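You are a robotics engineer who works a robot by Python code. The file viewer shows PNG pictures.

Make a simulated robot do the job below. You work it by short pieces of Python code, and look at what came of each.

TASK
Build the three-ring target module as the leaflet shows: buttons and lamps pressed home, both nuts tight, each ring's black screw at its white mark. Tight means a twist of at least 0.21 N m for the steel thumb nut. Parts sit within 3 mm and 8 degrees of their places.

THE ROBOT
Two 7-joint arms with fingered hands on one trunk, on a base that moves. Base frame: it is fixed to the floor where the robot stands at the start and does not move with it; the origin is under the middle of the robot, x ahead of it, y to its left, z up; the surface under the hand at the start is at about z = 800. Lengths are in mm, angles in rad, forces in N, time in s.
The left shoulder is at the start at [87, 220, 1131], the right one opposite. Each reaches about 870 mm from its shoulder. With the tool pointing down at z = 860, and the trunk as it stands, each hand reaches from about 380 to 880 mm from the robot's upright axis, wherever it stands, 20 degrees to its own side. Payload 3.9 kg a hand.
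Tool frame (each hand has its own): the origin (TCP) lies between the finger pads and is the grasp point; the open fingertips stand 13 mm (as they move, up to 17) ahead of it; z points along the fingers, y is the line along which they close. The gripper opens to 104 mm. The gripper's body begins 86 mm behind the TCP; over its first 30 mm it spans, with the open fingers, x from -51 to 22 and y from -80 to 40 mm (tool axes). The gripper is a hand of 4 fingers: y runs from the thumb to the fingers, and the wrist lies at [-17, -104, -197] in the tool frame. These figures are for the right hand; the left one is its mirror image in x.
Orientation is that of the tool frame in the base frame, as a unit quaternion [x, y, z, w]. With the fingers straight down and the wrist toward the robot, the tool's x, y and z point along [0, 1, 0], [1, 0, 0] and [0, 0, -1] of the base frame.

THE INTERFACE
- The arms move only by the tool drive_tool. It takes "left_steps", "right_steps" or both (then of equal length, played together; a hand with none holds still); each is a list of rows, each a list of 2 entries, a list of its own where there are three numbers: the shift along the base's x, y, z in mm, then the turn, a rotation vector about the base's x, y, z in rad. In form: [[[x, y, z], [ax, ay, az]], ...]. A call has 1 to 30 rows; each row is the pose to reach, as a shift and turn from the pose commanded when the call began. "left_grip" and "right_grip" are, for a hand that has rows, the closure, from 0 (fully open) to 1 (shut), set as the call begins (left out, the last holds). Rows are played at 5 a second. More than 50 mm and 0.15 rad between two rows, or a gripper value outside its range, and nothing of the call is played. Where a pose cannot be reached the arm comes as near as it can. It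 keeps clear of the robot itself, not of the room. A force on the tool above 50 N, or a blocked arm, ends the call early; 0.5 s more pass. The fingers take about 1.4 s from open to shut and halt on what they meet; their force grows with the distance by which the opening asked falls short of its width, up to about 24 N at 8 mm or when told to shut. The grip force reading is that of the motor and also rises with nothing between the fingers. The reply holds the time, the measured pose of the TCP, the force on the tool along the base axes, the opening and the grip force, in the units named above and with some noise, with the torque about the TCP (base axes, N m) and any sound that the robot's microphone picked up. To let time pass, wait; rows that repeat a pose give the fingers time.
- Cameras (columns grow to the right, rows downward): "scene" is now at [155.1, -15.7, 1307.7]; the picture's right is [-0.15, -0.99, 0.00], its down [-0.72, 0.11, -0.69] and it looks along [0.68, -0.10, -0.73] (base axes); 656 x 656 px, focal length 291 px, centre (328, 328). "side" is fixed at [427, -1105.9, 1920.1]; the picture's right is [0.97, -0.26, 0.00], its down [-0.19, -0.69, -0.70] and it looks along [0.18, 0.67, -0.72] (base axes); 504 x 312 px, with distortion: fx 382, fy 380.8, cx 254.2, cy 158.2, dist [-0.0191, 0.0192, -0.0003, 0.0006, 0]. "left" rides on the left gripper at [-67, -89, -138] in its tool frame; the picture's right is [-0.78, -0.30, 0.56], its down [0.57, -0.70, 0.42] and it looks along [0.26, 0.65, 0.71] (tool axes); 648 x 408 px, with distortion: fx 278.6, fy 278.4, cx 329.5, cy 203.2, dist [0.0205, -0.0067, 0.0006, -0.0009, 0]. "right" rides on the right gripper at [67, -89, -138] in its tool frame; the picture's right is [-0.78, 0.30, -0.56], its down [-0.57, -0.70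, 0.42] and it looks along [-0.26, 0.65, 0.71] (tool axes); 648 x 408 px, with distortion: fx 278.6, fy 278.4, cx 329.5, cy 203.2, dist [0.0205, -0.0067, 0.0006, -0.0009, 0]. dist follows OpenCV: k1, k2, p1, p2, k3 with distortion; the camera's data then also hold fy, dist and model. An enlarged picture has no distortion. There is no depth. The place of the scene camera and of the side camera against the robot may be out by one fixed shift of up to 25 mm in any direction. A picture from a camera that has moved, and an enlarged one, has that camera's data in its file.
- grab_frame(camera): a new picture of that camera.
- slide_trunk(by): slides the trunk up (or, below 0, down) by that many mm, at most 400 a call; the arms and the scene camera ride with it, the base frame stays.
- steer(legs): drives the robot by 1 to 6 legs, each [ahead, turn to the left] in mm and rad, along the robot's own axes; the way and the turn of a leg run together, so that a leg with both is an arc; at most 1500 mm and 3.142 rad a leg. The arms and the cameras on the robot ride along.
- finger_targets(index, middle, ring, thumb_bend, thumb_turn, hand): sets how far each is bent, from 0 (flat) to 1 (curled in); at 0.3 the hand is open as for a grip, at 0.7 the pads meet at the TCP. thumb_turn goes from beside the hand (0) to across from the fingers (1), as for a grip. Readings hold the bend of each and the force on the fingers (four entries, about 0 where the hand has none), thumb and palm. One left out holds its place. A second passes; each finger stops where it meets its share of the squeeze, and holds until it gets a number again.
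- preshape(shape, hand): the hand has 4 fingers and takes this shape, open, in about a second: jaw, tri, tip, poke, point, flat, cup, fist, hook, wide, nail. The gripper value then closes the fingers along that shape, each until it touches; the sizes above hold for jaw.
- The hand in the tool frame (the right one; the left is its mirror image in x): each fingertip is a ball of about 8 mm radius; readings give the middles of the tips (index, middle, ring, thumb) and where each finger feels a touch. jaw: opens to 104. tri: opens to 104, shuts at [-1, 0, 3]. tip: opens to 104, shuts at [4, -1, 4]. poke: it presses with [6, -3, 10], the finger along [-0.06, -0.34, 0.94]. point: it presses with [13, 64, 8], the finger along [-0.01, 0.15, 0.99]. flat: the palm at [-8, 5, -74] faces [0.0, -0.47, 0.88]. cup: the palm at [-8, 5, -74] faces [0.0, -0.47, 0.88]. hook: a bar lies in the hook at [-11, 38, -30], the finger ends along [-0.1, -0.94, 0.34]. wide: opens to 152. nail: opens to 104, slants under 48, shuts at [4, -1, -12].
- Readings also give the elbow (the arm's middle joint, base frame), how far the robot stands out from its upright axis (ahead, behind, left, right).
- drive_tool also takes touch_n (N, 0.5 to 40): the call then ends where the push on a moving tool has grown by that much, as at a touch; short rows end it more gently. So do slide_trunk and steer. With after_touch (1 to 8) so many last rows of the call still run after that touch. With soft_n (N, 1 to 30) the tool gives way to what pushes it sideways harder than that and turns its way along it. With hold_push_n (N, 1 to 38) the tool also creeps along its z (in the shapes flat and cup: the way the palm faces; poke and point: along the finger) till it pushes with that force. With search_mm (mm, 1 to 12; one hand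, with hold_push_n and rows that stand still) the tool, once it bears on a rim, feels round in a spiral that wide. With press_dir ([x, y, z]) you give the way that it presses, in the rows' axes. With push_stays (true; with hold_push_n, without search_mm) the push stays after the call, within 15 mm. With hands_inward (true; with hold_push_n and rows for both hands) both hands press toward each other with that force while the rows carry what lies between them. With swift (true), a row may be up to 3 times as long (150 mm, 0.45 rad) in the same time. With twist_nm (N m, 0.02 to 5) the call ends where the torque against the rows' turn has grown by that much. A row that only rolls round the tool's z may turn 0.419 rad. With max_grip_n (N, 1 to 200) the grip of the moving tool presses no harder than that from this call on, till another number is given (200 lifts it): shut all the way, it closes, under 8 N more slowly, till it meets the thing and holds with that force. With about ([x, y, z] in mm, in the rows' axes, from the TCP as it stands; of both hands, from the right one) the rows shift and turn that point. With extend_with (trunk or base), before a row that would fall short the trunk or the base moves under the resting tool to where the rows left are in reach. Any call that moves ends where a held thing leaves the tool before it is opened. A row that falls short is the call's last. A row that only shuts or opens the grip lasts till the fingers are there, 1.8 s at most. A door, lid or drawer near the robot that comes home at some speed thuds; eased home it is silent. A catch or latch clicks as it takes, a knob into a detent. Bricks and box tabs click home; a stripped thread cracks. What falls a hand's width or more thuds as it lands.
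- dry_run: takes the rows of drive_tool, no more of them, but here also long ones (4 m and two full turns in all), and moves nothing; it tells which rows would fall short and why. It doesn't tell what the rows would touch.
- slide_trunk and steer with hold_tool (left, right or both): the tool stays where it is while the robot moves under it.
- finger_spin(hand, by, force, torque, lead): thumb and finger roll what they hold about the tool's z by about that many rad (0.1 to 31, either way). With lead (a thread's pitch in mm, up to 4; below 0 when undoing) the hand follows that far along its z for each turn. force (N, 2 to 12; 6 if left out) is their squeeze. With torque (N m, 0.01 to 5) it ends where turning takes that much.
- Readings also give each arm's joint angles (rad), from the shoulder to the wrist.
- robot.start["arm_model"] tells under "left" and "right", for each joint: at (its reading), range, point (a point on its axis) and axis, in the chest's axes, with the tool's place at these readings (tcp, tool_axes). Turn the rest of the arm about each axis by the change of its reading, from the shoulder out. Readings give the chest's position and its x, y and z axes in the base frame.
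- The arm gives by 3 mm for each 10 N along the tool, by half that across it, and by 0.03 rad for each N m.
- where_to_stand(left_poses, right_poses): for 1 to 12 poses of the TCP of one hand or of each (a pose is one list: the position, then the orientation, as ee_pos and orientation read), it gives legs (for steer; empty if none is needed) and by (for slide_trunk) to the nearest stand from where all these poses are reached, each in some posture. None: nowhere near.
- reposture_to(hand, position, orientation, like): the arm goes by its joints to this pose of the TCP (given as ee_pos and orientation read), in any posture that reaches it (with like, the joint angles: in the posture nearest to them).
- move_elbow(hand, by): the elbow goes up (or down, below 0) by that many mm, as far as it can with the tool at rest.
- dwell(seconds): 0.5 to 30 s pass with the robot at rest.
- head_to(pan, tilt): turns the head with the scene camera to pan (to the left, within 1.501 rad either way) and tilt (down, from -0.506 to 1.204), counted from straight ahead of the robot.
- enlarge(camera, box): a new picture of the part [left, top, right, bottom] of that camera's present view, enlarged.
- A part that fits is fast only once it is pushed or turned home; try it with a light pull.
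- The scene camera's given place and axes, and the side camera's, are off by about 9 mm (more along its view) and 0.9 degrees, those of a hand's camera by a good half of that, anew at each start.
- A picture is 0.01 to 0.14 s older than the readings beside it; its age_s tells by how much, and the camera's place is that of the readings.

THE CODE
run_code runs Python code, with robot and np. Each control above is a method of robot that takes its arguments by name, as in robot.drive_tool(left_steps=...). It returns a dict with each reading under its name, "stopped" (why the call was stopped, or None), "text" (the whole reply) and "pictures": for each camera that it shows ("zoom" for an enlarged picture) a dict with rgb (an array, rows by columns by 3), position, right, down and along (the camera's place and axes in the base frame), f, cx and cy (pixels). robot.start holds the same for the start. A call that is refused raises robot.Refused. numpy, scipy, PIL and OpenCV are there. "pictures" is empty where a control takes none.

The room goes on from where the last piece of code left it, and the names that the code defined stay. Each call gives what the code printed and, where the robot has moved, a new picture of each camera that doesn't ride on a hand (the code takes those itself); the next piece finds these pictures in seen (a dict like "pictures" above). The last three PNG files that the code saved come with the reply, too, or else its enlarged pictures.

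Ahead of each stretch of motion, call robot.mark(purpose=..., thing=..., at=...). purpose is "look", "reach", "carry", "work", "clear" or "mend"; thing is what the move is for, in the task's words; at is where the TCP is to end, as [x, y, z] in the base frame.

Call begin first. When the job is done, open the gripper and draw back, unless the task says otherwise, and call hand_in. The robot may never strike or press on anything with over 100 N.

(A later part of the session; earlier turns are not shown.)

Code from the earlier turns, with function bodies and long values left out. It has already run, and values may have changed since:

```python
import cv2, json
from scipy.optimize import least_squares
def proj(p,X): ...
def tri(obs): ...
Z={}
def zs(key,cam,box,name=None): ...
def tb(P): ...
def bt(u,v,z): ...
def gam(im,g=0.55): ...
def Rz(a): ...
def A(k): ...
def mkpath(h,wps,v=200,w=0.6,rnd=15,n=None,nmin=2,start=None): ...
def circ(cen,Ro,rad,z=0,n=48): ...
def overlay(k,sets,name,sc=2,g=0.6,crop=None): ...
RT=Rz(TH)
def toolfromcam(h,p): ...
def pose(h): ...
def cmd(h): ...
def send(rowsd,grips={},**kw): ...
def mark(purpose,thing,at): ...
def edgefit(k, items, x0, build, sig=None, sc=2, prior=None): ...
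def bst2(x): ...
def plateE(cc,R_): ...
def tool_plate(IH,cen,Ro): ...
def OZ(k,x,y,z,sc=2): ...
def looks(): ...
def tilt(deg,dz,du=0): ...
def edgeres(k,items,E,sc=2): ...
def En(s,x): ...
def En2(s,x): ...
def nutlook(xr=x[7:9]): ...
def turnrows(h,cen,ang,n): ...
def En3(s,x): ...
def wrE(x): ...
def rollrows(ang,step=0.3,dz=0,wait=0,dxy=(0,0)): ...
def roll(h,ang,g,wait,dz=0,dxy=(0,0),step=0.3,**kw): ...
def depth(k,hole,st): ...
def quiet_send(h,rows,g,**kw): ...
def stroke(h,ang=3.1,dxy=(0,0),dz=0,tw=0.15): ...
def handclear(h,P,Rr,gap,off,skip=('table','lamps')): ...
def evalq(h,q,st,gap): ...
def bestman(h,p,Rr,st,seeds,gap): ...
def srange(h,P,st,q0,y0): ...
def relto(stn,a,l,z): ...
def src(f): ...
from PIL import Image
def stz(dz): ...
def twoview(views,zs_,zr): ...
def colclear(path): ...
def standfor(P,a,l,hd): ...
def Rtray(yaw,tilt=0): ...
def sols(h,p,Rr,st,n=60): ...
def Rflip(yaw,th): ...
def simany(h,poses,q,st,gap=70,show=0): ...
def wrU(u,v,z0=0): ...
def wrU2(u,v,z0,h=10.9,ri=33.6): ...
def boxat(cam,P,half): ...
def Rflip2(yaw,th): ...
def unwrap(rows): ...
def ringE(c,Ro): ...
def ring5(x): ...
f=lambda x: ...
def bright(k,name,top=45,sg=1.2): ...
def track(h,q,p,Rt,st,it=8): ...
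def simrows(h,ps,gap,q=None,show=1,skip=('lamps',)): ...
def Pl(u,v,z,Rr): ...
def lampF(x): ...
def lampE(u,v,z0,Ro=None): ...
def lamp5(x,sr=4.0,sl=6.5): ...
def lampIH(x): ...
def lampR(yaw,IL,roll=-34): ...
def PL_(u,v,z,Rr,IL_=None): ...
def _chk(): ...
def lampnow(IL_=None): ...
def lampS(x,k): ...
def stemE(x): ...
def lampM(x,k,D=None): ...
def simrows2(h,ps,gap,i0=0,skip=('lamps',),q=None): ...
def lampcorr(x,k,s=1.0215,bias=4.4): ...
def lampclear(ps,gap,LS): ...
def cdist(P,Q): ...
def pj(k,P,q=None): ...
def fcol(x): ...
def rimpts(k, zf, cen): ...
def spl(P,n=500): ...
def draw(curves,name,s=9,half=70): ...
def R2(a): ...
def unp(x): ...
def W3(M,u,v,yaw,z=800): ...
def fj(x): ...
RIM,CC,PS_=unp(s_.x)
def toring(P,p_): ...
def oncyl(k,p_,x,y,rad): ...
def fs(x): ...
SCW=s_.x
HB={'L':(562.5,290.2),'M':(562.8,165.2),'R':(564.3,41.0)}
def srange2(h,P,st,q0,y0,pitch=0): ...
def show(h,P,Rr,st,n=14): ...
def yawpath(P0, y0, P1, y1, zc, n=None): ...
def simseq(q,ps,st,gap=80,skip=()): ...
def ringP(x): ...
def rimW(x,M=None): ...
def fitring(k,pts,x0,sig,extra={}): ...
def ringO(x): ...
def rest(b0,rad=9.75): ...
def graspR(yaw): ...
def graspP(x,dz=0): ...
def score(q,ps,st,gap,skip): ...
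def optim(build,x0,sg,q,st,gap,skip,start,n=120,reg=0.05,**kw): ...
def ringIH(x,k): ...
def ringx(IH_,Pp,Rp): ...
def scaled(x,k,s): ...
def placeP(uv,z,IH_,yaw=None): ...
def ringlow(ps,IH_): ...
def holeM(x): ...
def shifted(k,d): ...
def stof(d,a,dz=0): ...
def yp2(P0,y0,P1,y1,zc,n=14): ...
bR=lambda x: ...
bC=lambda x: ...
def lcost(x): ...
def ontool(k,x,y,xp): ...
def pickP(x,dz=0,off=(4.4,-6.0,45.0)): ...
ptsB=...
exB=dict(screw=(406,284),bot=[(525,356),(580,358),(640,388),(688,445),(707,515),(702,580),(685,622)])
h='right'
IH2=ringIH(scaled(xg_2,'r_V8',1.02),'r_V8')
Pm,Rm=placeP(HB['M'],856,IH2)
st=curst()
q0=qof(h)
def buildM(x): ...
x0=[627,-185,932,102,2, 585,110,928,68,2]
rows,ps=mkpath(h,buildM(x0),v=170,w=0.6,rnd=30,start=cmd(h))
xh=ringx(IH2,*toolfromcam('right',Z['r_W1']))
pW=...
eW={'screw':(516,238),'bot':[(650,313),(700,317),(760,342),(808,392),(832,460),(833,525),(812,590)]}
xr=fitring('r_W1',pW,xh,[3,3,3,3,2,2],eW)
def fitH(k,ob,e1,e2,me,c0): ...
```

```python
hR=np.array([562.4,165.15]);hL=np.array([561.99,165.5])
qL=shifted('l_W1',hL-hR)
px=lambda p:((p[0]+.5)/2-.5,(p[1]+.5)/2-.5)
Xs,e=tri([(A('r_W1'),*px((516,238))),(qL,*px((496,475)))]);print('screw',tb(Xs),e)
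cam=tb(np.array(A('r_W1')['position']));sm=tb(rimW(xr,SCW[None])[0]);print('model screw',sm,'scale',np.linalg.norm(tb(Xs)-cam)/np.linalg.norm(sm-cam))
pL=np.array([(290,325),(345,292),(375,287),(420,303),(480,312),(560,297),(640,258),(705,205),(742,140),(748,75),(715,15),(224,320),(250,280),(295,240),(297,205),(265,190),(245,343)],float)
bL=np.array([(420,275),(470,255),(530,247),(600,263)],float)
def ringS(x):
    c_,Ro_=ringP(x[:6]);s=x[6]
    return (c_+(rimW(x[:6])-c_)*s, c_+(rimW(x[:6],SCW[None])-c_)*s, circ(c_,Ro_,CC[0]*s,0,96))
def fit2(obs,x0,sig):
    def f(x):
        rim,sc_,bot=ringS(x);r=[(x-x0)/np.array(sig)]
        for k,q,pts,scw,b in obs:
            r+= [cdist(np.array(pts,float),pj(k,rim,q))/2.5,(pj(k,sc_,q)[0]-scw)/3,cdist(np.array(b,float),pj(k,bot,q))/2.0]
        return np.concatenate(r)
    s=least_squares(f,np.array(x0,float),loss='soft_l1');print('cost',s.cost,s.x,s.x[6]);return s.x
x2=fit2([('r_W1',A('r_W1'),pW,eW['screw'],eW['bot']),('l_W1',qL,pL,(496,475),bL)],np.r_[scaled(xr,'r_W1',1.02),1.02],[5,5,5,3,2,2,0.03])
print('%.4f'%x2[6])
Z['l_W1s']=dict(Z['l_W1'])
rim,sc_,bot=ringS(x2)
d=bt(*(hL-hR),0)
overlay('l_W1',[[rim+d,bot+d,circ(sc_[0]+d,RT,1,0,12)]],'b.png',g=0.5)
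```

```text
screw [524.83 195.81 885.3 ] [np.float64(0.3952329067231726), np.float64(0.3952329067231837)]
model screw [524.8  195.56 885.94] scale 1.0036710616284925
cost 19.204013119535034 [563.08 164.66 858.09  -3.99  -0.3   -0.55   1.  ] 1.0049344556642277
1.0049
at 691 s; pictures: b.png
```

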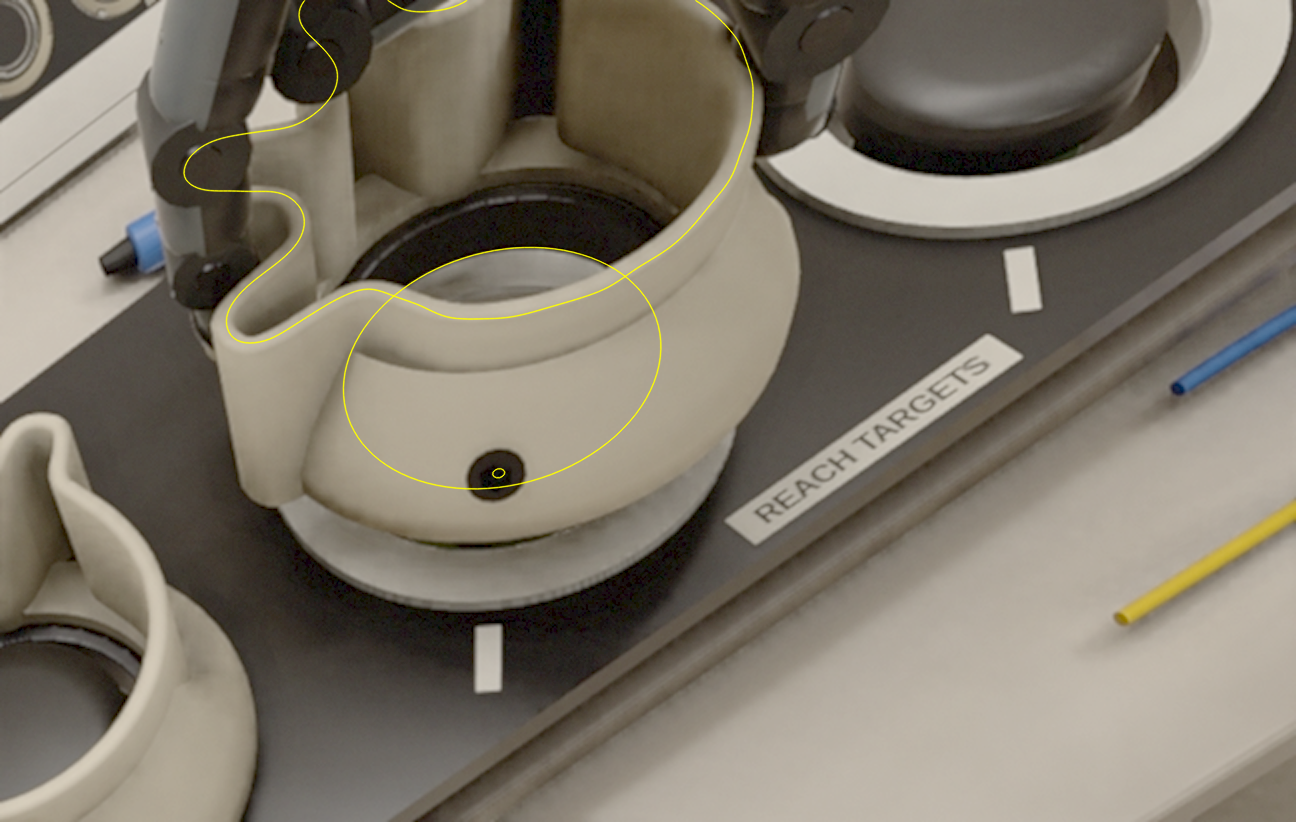

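```python
qs=seen['side']
print(proj(qs,bt(562,166,860)[None]))
zs('sd_W1','side',[183,105,243,145])
def ringSO(x,d=(0,0,0)):
    rim,sc_,bot=ringS(x);d=bt(*d);return [rim+d,bot+d]
overlay('sd_W1',[],'a.png',g=0.7)
overlay('sd_W1',[ringSO(x2),[holeM([*hR,839.5])['ob'],holeM([hR[0],hR[1]-125.2,839.5])['ob']]],'b.png',g=0.7)
print(Z['sd_W1']['rgb'].shape)
```

```text
[[215.19 132.54]]
(313, 504, 3)
at 691 s; pictures: a.png, b.png
```

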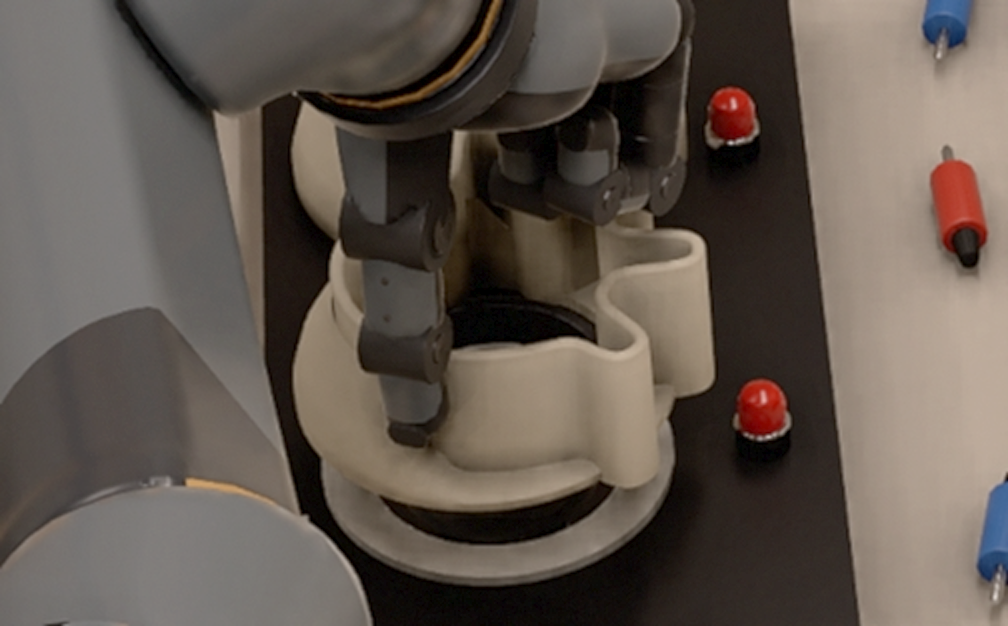

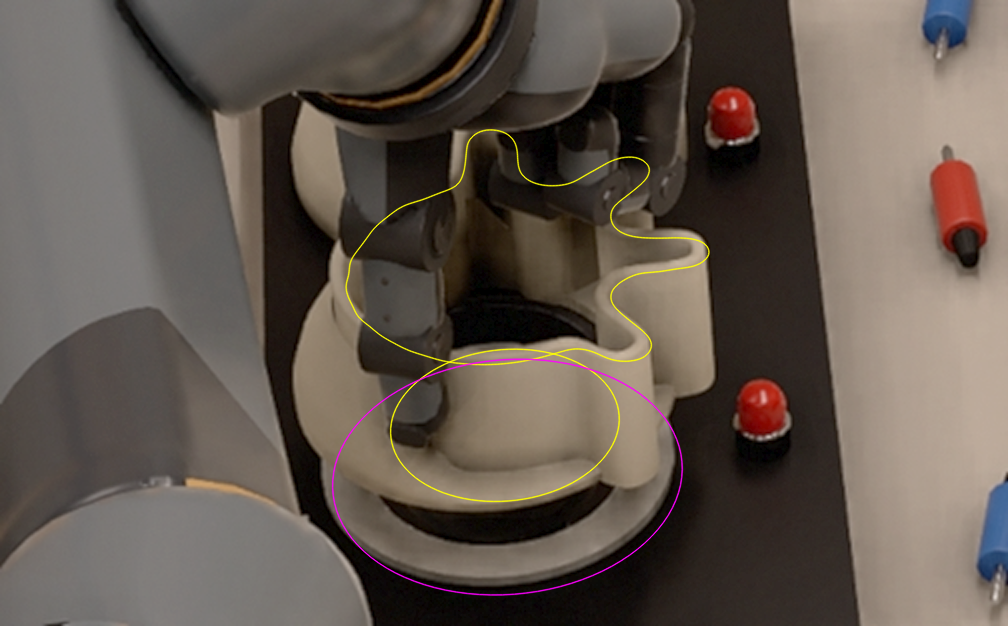

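```python
obS=[(322,485),(335,525),(380,563),(440,582),(500,586),(560,577),(620,550),(660,510),(675,465)]
hS=edgefit('sd_W1',[('ob',obS)],[*hR,839.5],holeM,sig=[10,10,0.05]);print(hS)
qS=shifted('sd_W1',hS[:2]-hR)
pS=[(336,270),(340,295),(355,315),(455,354),(520,350),(570,342),(612,357),(636,350),(640,330),(615,312),(603,295),(615,272),(660,266),(695,258),(698,240),(670,234),(620,228)]
def fit3(obs,x0,sig):
    def f(x):
        rim,sc_,bot=ringS(x);r=[(x-x0)/np.array(sig)]
        for k,q,pts,scw,b,sg in obs:
            r.append(cdist(np.array(pts,float),pj(k,rim,q))/sg)
            if scw is not None: r.append((pj(k,sc_,q)[0]-scw)/3)
            if b is not None: r.append(cdist(np.array(b,float),pj(k,bot,q))/2.0)
        return np.concatenate(r)
    s=least_squares(f,np.array(x0,float),loss='soft_l1');print('cost %.1f'%s.cost,s.x[:6],'%.4f'%s.x[6]);return s.x
oR=('r_W1',A('r_W1'),pW,eW['screw'],eW['bot'],2.5);oL=('l_W1',qL,pL,(496,475),bL,2.5);oS=('sd_W1',qS,pS,None,None,1.5)
x3=fit3([oR,oL,oS],x2,[5,5,5,3,2,2,0.03])
fit3([oR,oS],x2,[5,5,5,3,2,2,0.03])
overlay('sd_W1',[ringSO(x3,(*(hS[:2]-hR),0)),[holeM(hS)['ob']]],'b.png',g=0.7)
```

```text
rms px 1.47
[560.19 167.81 839.5 ]
cost 28.0 [562.94 164.55 858.03  -4.13  -0.41  -0.36] 1.0072
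cost 14.3 [562.95 164.38 857.6   -4.16  -0.76  -0.42] 1.0098
at 691 s; pictures: b.png
```

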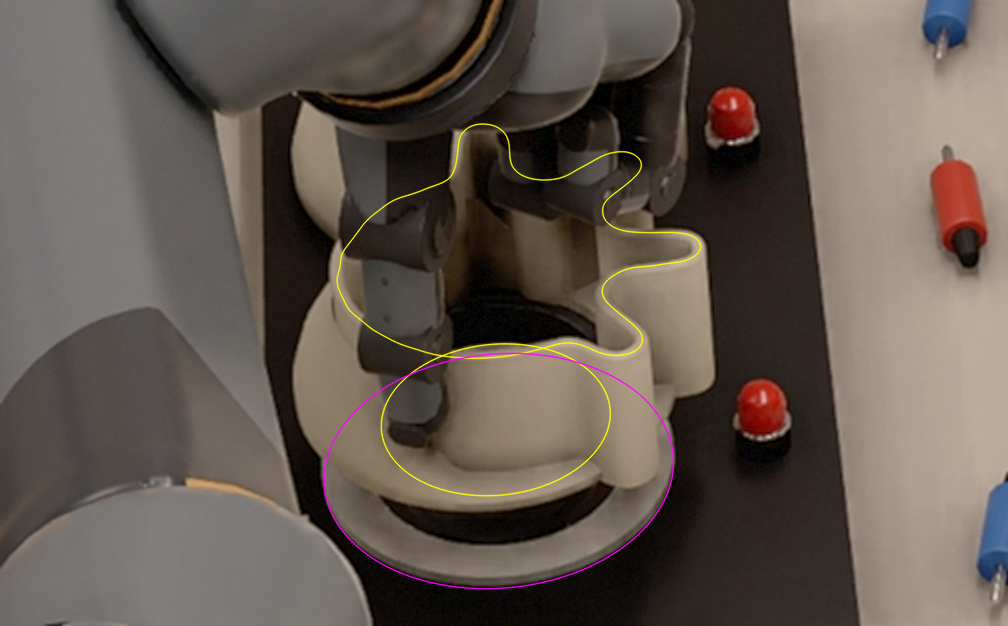

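```python
dxy=(-0.55,0.65)
rows=[[[float(a) for a in bt(*dxy,z)],[0,0,0]] for z in (-3,-8,-12,-16,-20,-24,-27,-29.5)]
p0=pose(h)[0]
mark('carry','target ring',p0+bt(*dxy,-26.6))
r=send({h:rows},touch_n=3.5)
print(tb(pose(h)[0]-p0))
zs('r_W2','right',[165,165,385,365]);zs('l_W2','left',[380,10,580,170]);zs('sd_W2','side',[183,105,243,145])
overlay('r_W2',[],'a.png',g=0.5);overlay('l_W2',[],'b.png',g=0.5);overlay('sd_W2',[],'c.png',g=0.7)
```

```text
right t 692.7 stopped stopped in row 6 (right hand): the force on the tool changed by as much as was asked; the commanded pose now lies on the row's line, as far along as the tool got tcp [570.32 169.77 887.67] yaw 58.3 F [-0.3, -0.6, 0.8] T [-0.04, 0.01, -0.01] gap 80.0 gf 12.3 [10.9, 0.0, 0.1, 0.0, 11.3, 0.0]
  q [ 1.   -0.05 -1.48  1.23  0.46 -0.91  0.96] rm btn 15 147 hand tL 13 23 own 91 elb [ 511. -271. 1148.]
   right_touch : [[9.7, 38.6, 5.1], None, None, [1.7, -44.4, -6.9]]
   stops so far : 1
[ -0.15   3.05 -15.45]
at 693 s; pictures: scene, side, a.png, b.png, c.png
```

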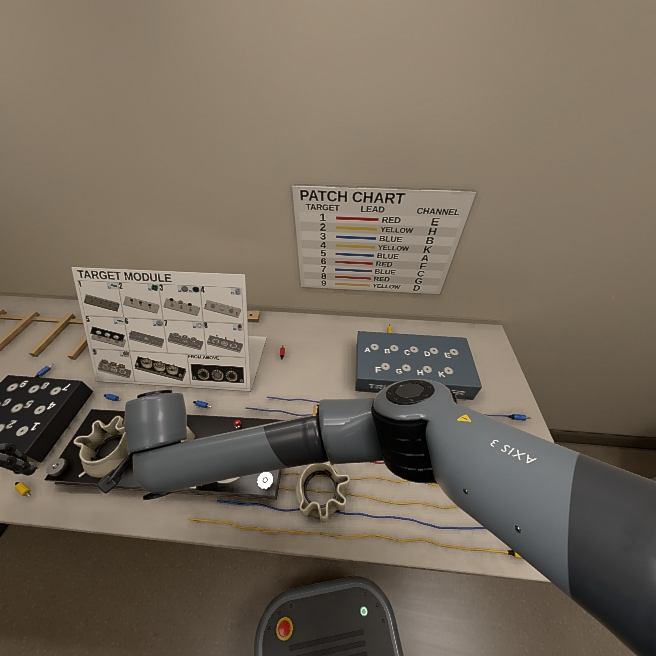

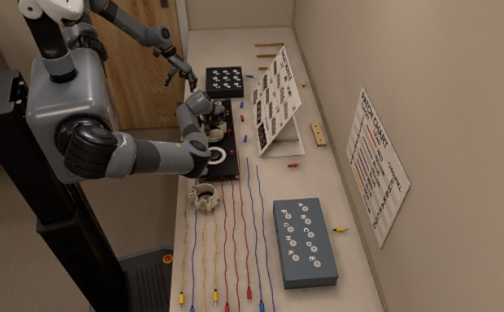

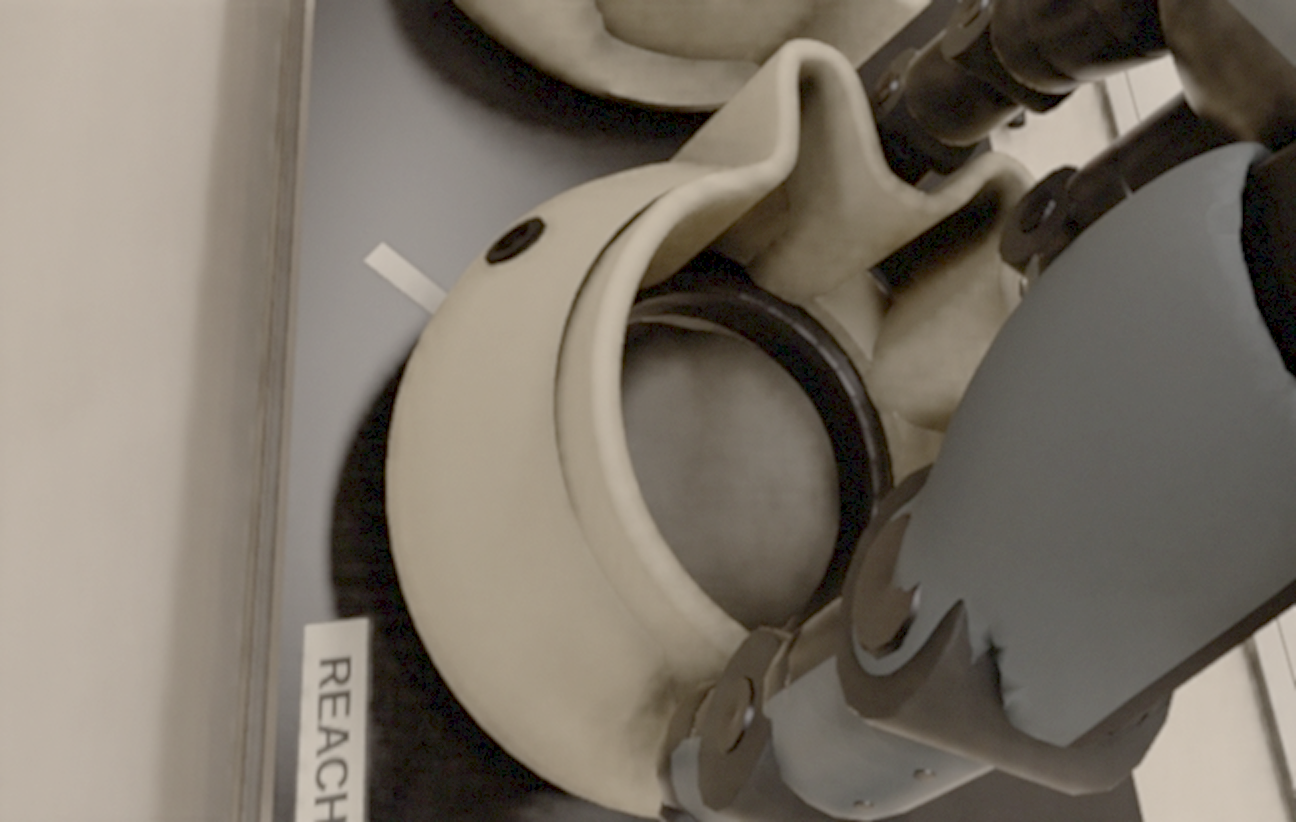

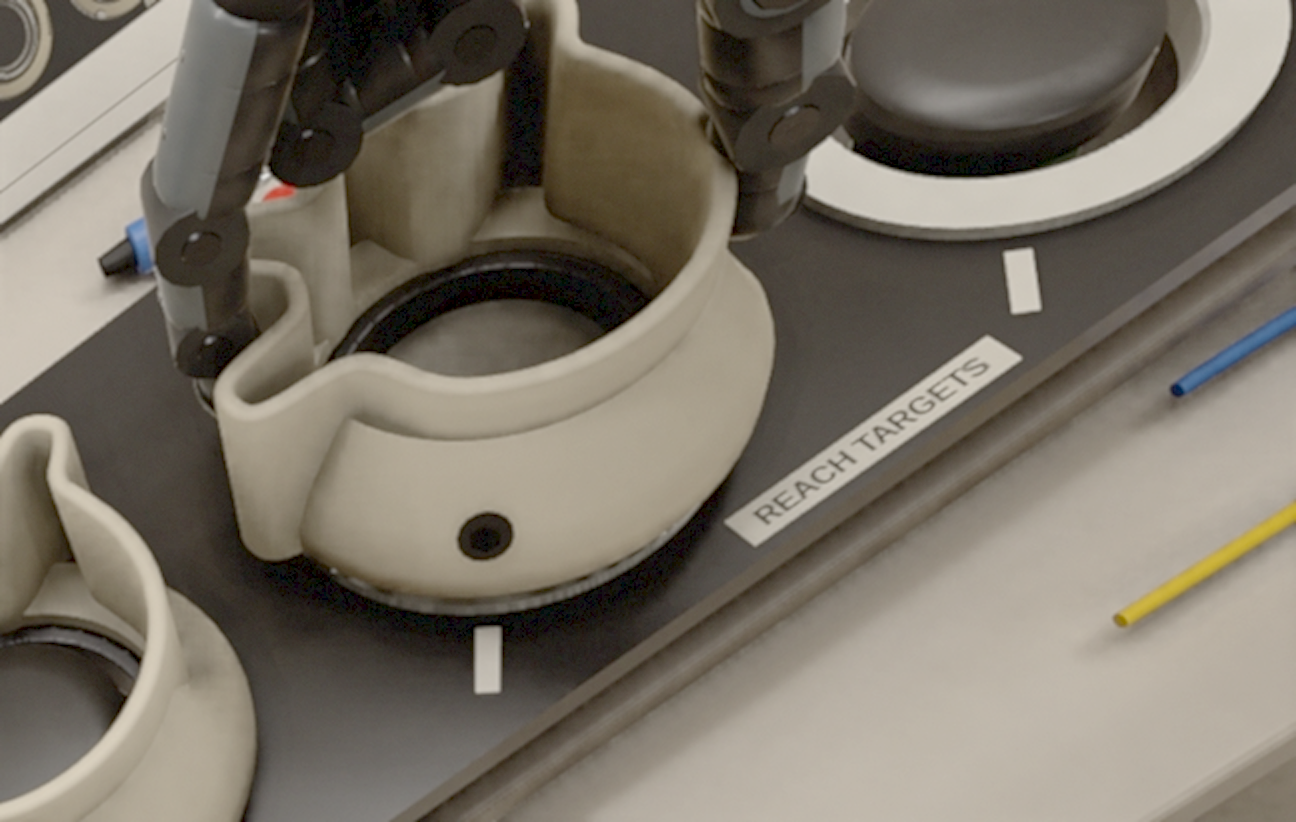

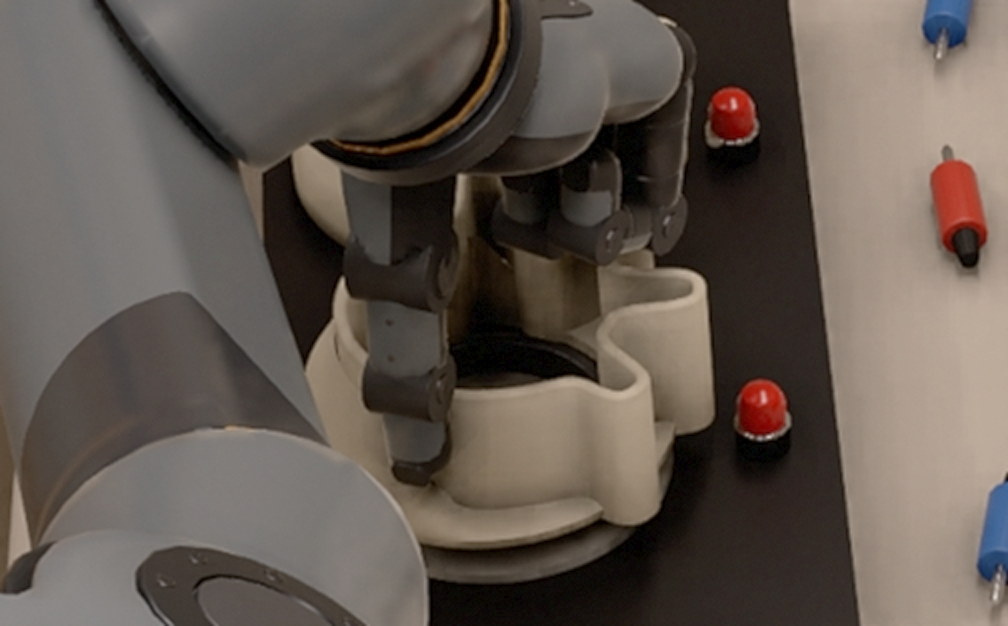

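```python
pW2=[(745,637),(700,600),(660,552),(625,487),(607,415),(605,350),(617,290),(645,234),(685,198),(735,182),(775,167),(788,130),(788,82),(808,50),(840,68),(860,127),(885,177),(925,206),(965,181),(1000,163)]
hR2=edgefit('r_W2',[('ml',[(363,260),(432,314)]),('mr',[(383,241),(447,292)]),('me',[(373,250.5)])],[*hR,839.5],holeM,sig=[10,10,0.05]);print('R',hR2)
hR1m=edgefit('r_W1',[('ml',[(341,277),(413,331)]),('mr',[(359,260),(428,314)]),('me',[(350,268)])],[*hR,839.5],holeM,sig=[10,10,0.05]);print('R1 mark only',hR1m)
hL2=edgefit('l_W2',[('mr',[(475,627),(476,693)]),('ml',[(501,626),(501,692)]),('me',[(489,692.5)]),('ob',[(400,604),(470,613),(560,602),(640,568)])],[*hL,839.5],holeM,sig=[10,10,0.05]);print('L',hL2)
hR2c=hR2[:2]+(hR-hR1m[:2])
qL2=shifted('l_W2',hL2[:2]-hR2c);qS2=shifted('sd_W2',hS[:2]-hR2c)
pL2=[(228,395),(245,413),(290,392),(345,362),(375,360),(420,378),(480,385),(560,370),(630,330),(690,275),(722,205),(722,145),(680,95),(620,65),(250,358),(295,315),(296,280),(265,265)]
pS2=[(340,305),(345,335),(360,355),(460,394),(520,390),(570,382),(612,397),(636,391),(641,370),(617,350),(604,335),(617,311),(660,305),(695,298),(698,280),(670,273),(620,268)]
x30=x3.copy();x30[:2]=hR2c;x30[2]=842.5
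oR=('r_W2',A('r_W2'),pW2,(514,241),None,2.5);oL=('l_W2',qL2,pL2,(485,536),None,2.5);oS=('sd_W2',qS2,pS2,None,None,1.5)
print('hole',hR2c)
x4=fit3([oR,oL,oS],x30,[5,5,5,3,2,2,0.003]);print(x4[:2]-hR2c)
x4b=fit3([oR,oS],x30,[5,5,5,3,2,2,0.003]);print(x4b[:2]-hR2c)
x4c=fit3([oL,oS],x30,[5,5,5,3,2,2,0.003]);print(x4c[:2]-hR2c)
r=robot.dwell(seconds=0.5) if False else None
overlay('l_W2',[ringSO(x4,(*(hL2[:2]-hR2c),0))],'b.png',g=0.5)
overlay('r_W2',[ringSO(x4)],'a.png',g=0.5)
```

```text
rms px 1.42
R [562.08 165.87 839.5 ]
rms px 0.75
R1 mark only [561.88 165.48 839.5 ]
rms px 2.04
L [561.74 165.5  839.5 ]
hole [562.59 165.54]
cost 24.9 [561.46 167.09 843.02  -3.73  -0.32   0.66] 1.0068
[-1.13  1.55]
cost 9.8 [561.62 166.37 842.69  -3.96  -1.1    0.46] 1.0105
[-0.97  0.83]
cost 10.1 [560.81 168.02 843.5   -3.81   0.29   1.4 ] 1.0071
[-1.78  2.48]
at 693 s; pictures: b.png, a.png
```

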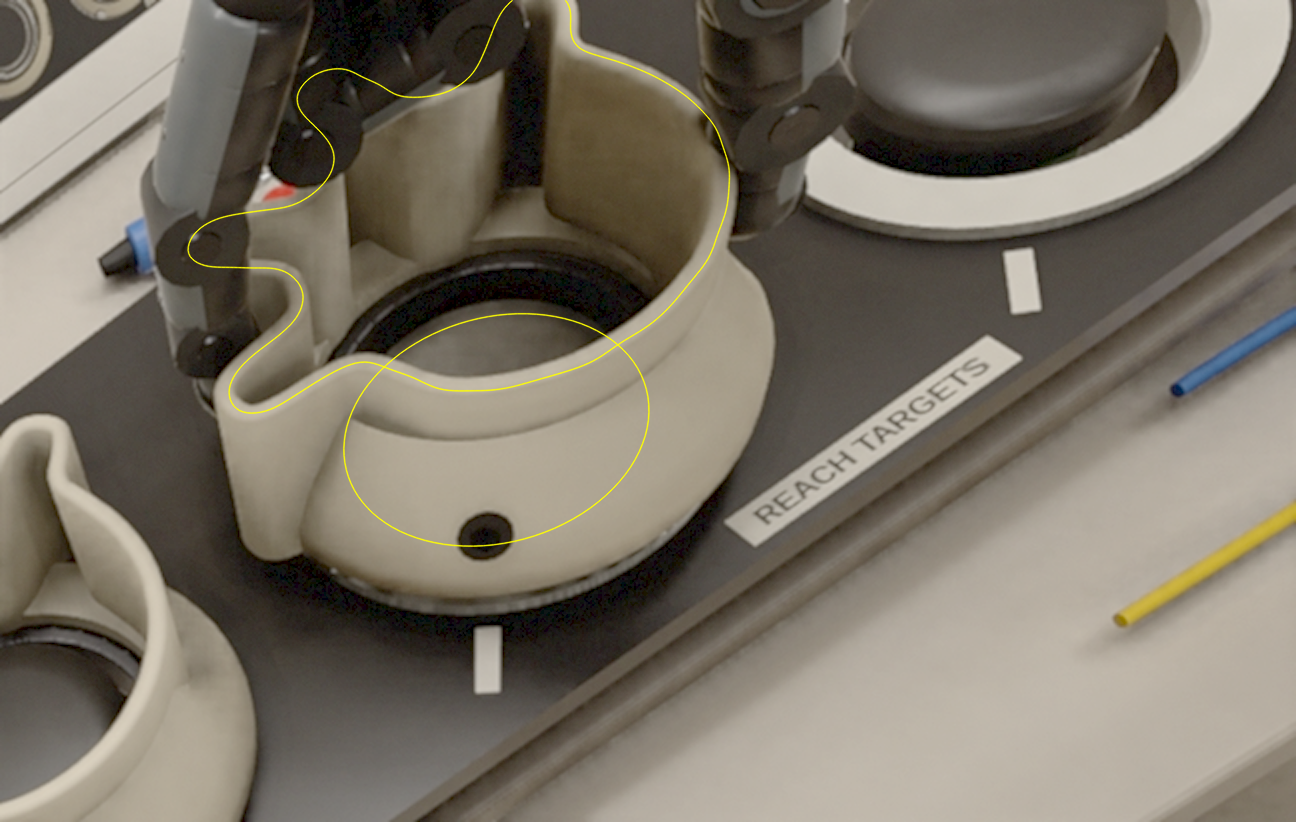

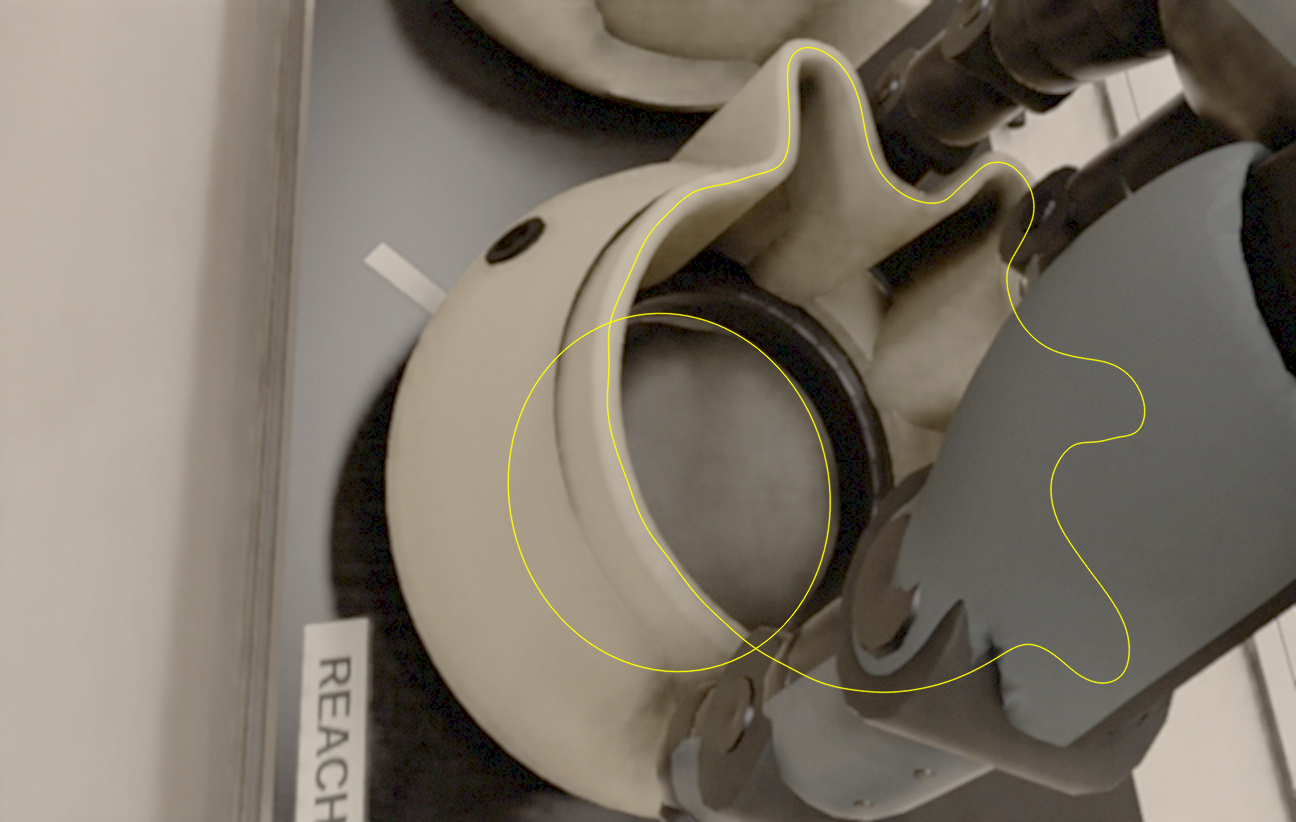

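```python
IH3=ringIH(x3[:6],'r_W1')
xp=ringx(IH3,*toolfromcam('right',Z['r_W2']));print('pred',xp,'rel',xp[:2]-hR2c)
print(tb(np.array(A('r_W2')['position'])-np.array(A('r_W1')['position'])))
bR2=[(635,319),(650,317),(675,316.5),(700,320),(725,327)]
oR=('r_W2',A('r_W2'),pW2,(514,241),bR2,2.5)
x30=np.r_[xp,x3[6]]
for ob in ([oR],[oR,oS],[oR,oL,oS]):
    x4=fit3(ob,x30,[5,5,1,3,0.4,0.4,0.002]);print(x4[:2]-hR2c)
bright('r_W2','a.png',top=35)
a=cv2.resize(Z['r_W1']['rgb'],None,fx=2,fy=2);b=cv2.resize(Z['r_W2']['rgb'],None,fx=2,fy=2)
im=np.dstack([gam(a,0.4)[...,0],gam(b,0.4)[...,1],gam(b,0.4)[...,1]]);Image.fromarray(im).save('b.png')
```

```text
pred [562.82 167.68 842.56  -4.08  -0.3   -0.4 ] rel [0.23 2.14]
[ -0.21   2.7  -15.6 ]
cost 5.5 [562.64 166.98 842.23  -4.02  -0.75  -0.38] 1.0070
[0.05 1.44]
cost 12.4 [562.26 166.87 842.43  -4.04  -0.8   -0.07] 1.0078
[-0.33  1.33]
cost 27.9 [561.95 166.82 842.89  -3.9   -0.55   0.25] 1.0070
[-0.64  1.28]
at 693 s; pictures: a.png, b.png
```

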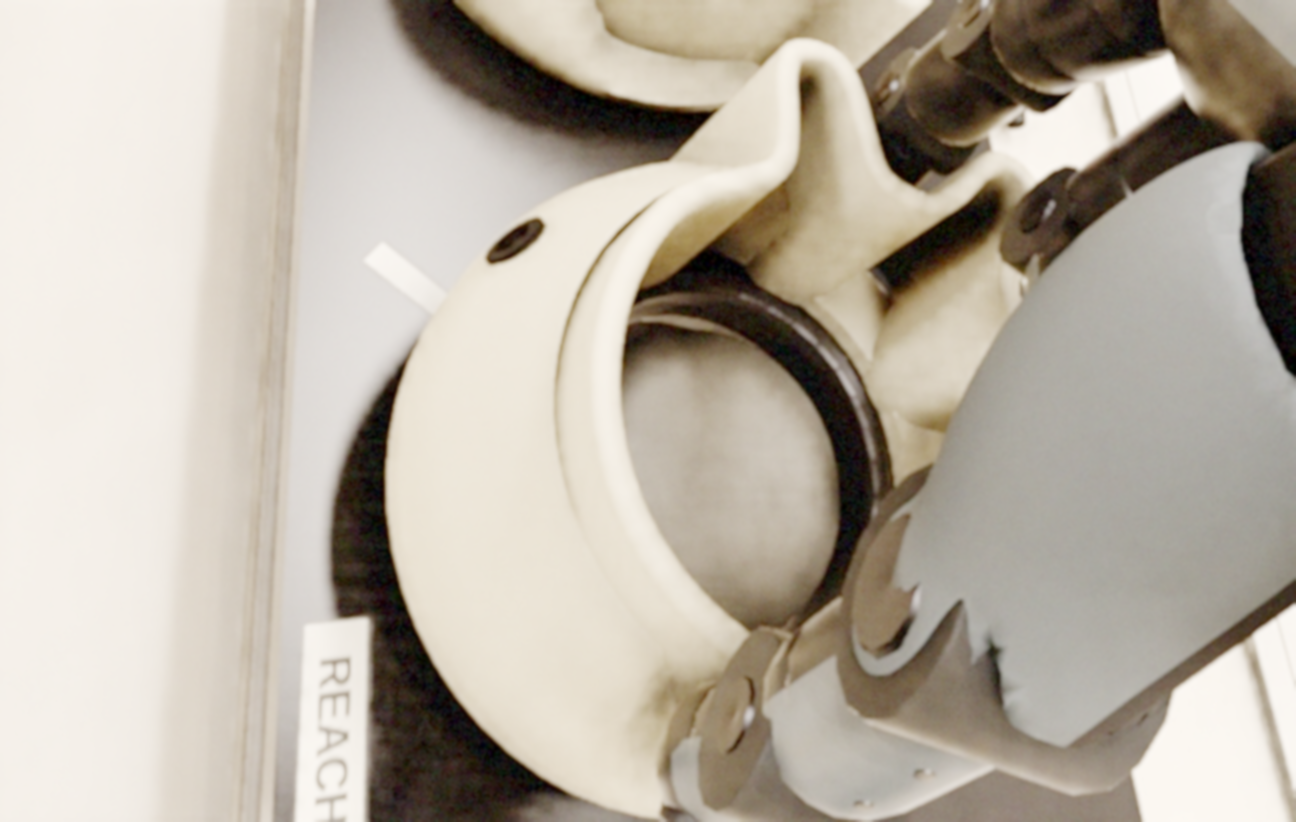

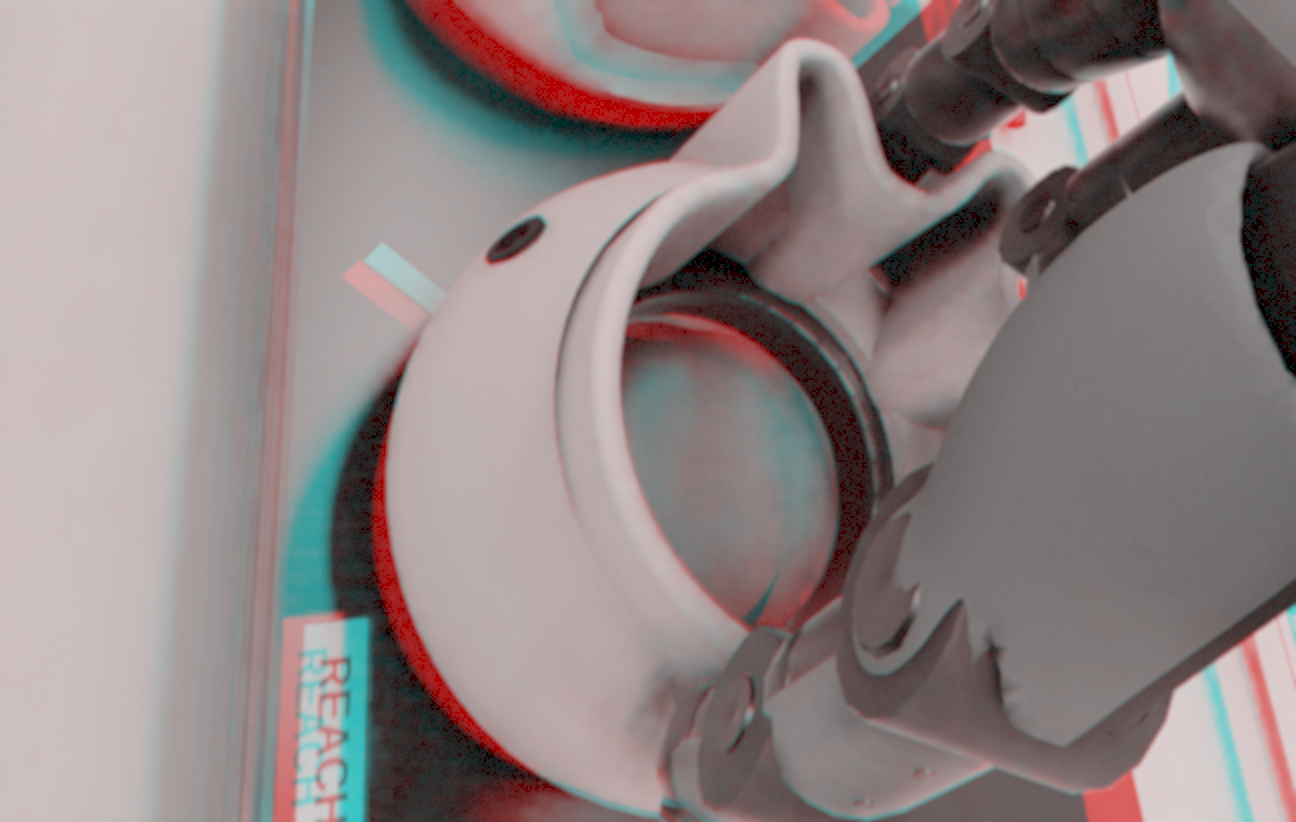

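```python
dxy=(0.3,-1.6)
rows=[[[float(a) for a in bt(*dxy,z)],[0,0,0]] for z in (0.6,0.3,-2,-5,-8,-11,-13.5)]
p0=pose(h)[0]
mark('carry','target ring',p0+bt(*dxy,-11))
r=send({h:rows},touch_n=3.5)
print(tb(pose(h)[0]-p0))
zs('r_W3','right',[165,165,385,365]);zs('l_W3','left',[380,10,580,170]);zs('sd_W3','side',[183,105,243,145])
print(tb(np.array(A('r_W3')['position'])-np.array(A('r_W2')['position'])))
overlay('r_W3',[],'a.png',g=0.5);overlay('l_W3',[],'b.png',g=0.5);overlay('sd_W3',[],'c.png',g=0.7)
```

```text
right t 694.9 stopped stopped in row 7 (right hand): the force on the tool changed by as much as was asked; the commanded pose now lies on the row's line, as far along as the tool got tcp [569.38 169.07 877.25] yaw 58.4 F [0.7, -0.1, -1.0] T [-0.03, -0.01, 0.0] gap 74.4 gf 12.0 [10.0, 0.0, 0.0, 0.0, 9.6, 0.1]
  q [ 1.12 -0.03 -1.64  1.23  0.53 -0.82  1.11] rm btn 15 137 hand tL 13 19 own 104 elb [ 527. -264. 1174.]
   right_touch : [[9.4, 38.4, 5.0], None, None, [-1.1, -44.1, 2.7]]
   stops so far : 1
[ -0.94  -0.71 -10.42]
[ -1.23  -0.59 -10.6 ]
at 695 s; pictures: scene, side, a.png, b.png, c.png
```

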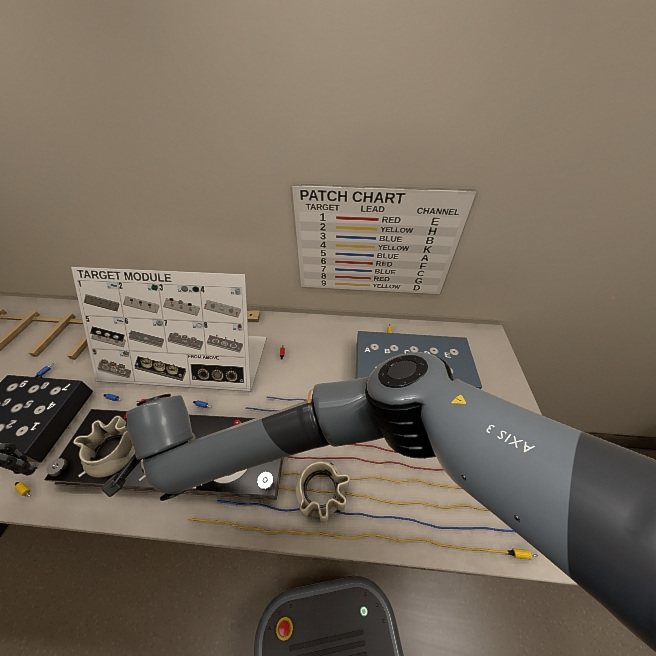

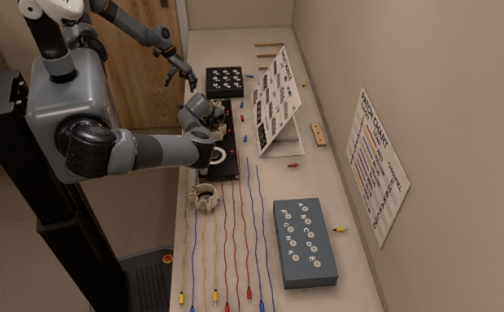

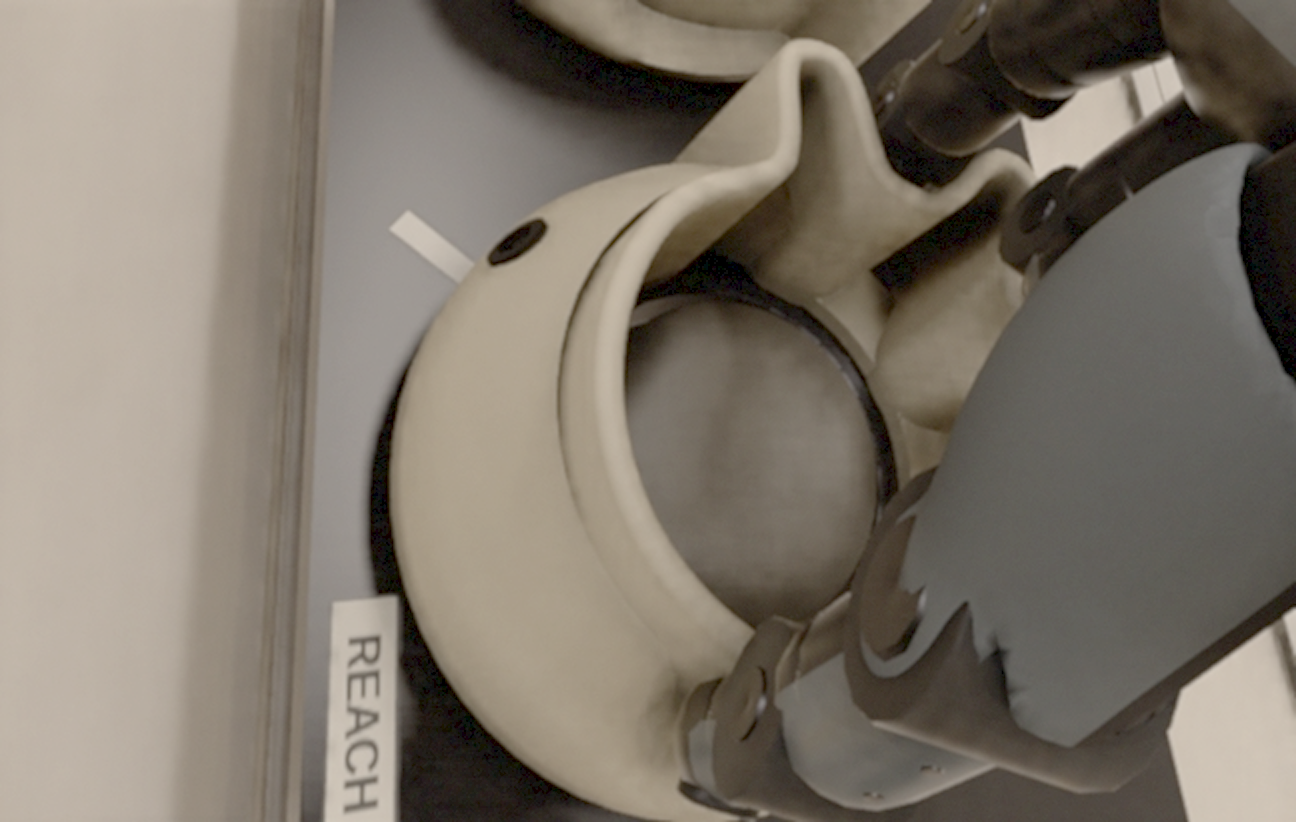

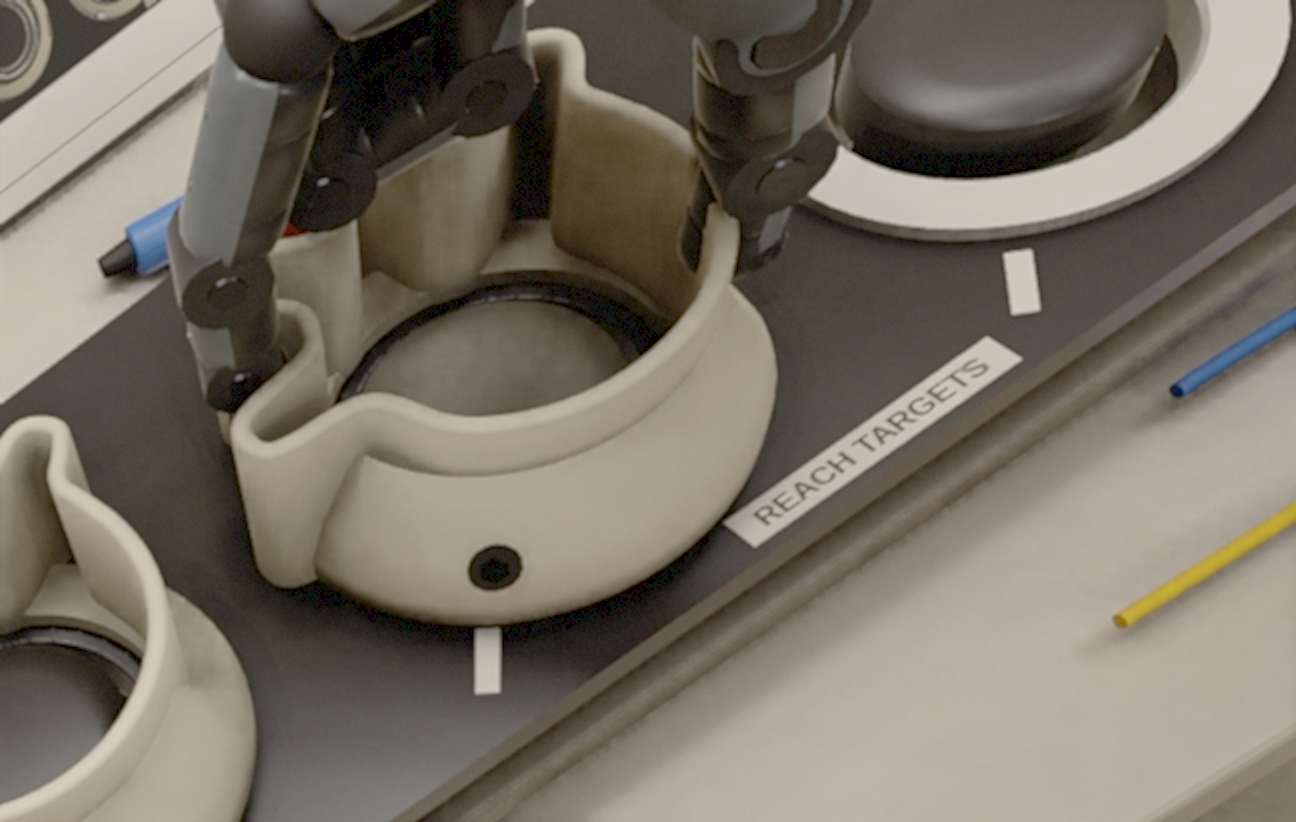

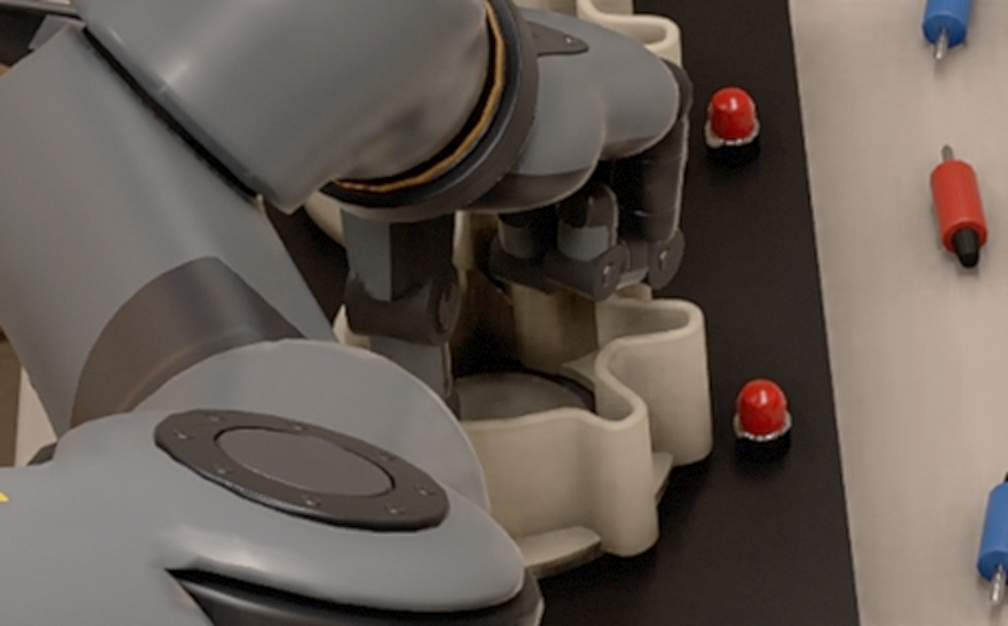

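```python
rows=[[[0,0,z],[0,0,0]] for z in (0.0,0.2,0.5,0.8)]
mark('clear','target ring',pose(h)[0]+[0,0,55])
r=send({h:rows},{h:0.0})
zs('l_W4','left',[380,10,580,170]);zs('r_W4','right',[165,165,385,365])
overlay('r_W4',[],'a.png',g=0.5);overlay('l_W4',[],'b.png',g=0.5)
```

```text
right t 697.2 stopped None tcp [569.62 168.6  876.92] yaw 58.4 F [-0.2, -0.2, -0.1] T [-0.04, 0.02, -0.03] gap 101.5 gf 0.1 [0.0, 0.0, 0.0, 0.0, 0.1, 0.1]
  q [ 1.12 -0.03 -1.64  1.23  0.53 -0.82  1.11] rm btn 15 137 hand tL 13 20 own 104 elb [ 527. -265. 1174.]
  off cmd [ 0.24 -0.47 -1.13] [-0.01  0.01  0.01]
   stops so far : 1
at 697 s; pictures: scene, side, a.png, b.png
```

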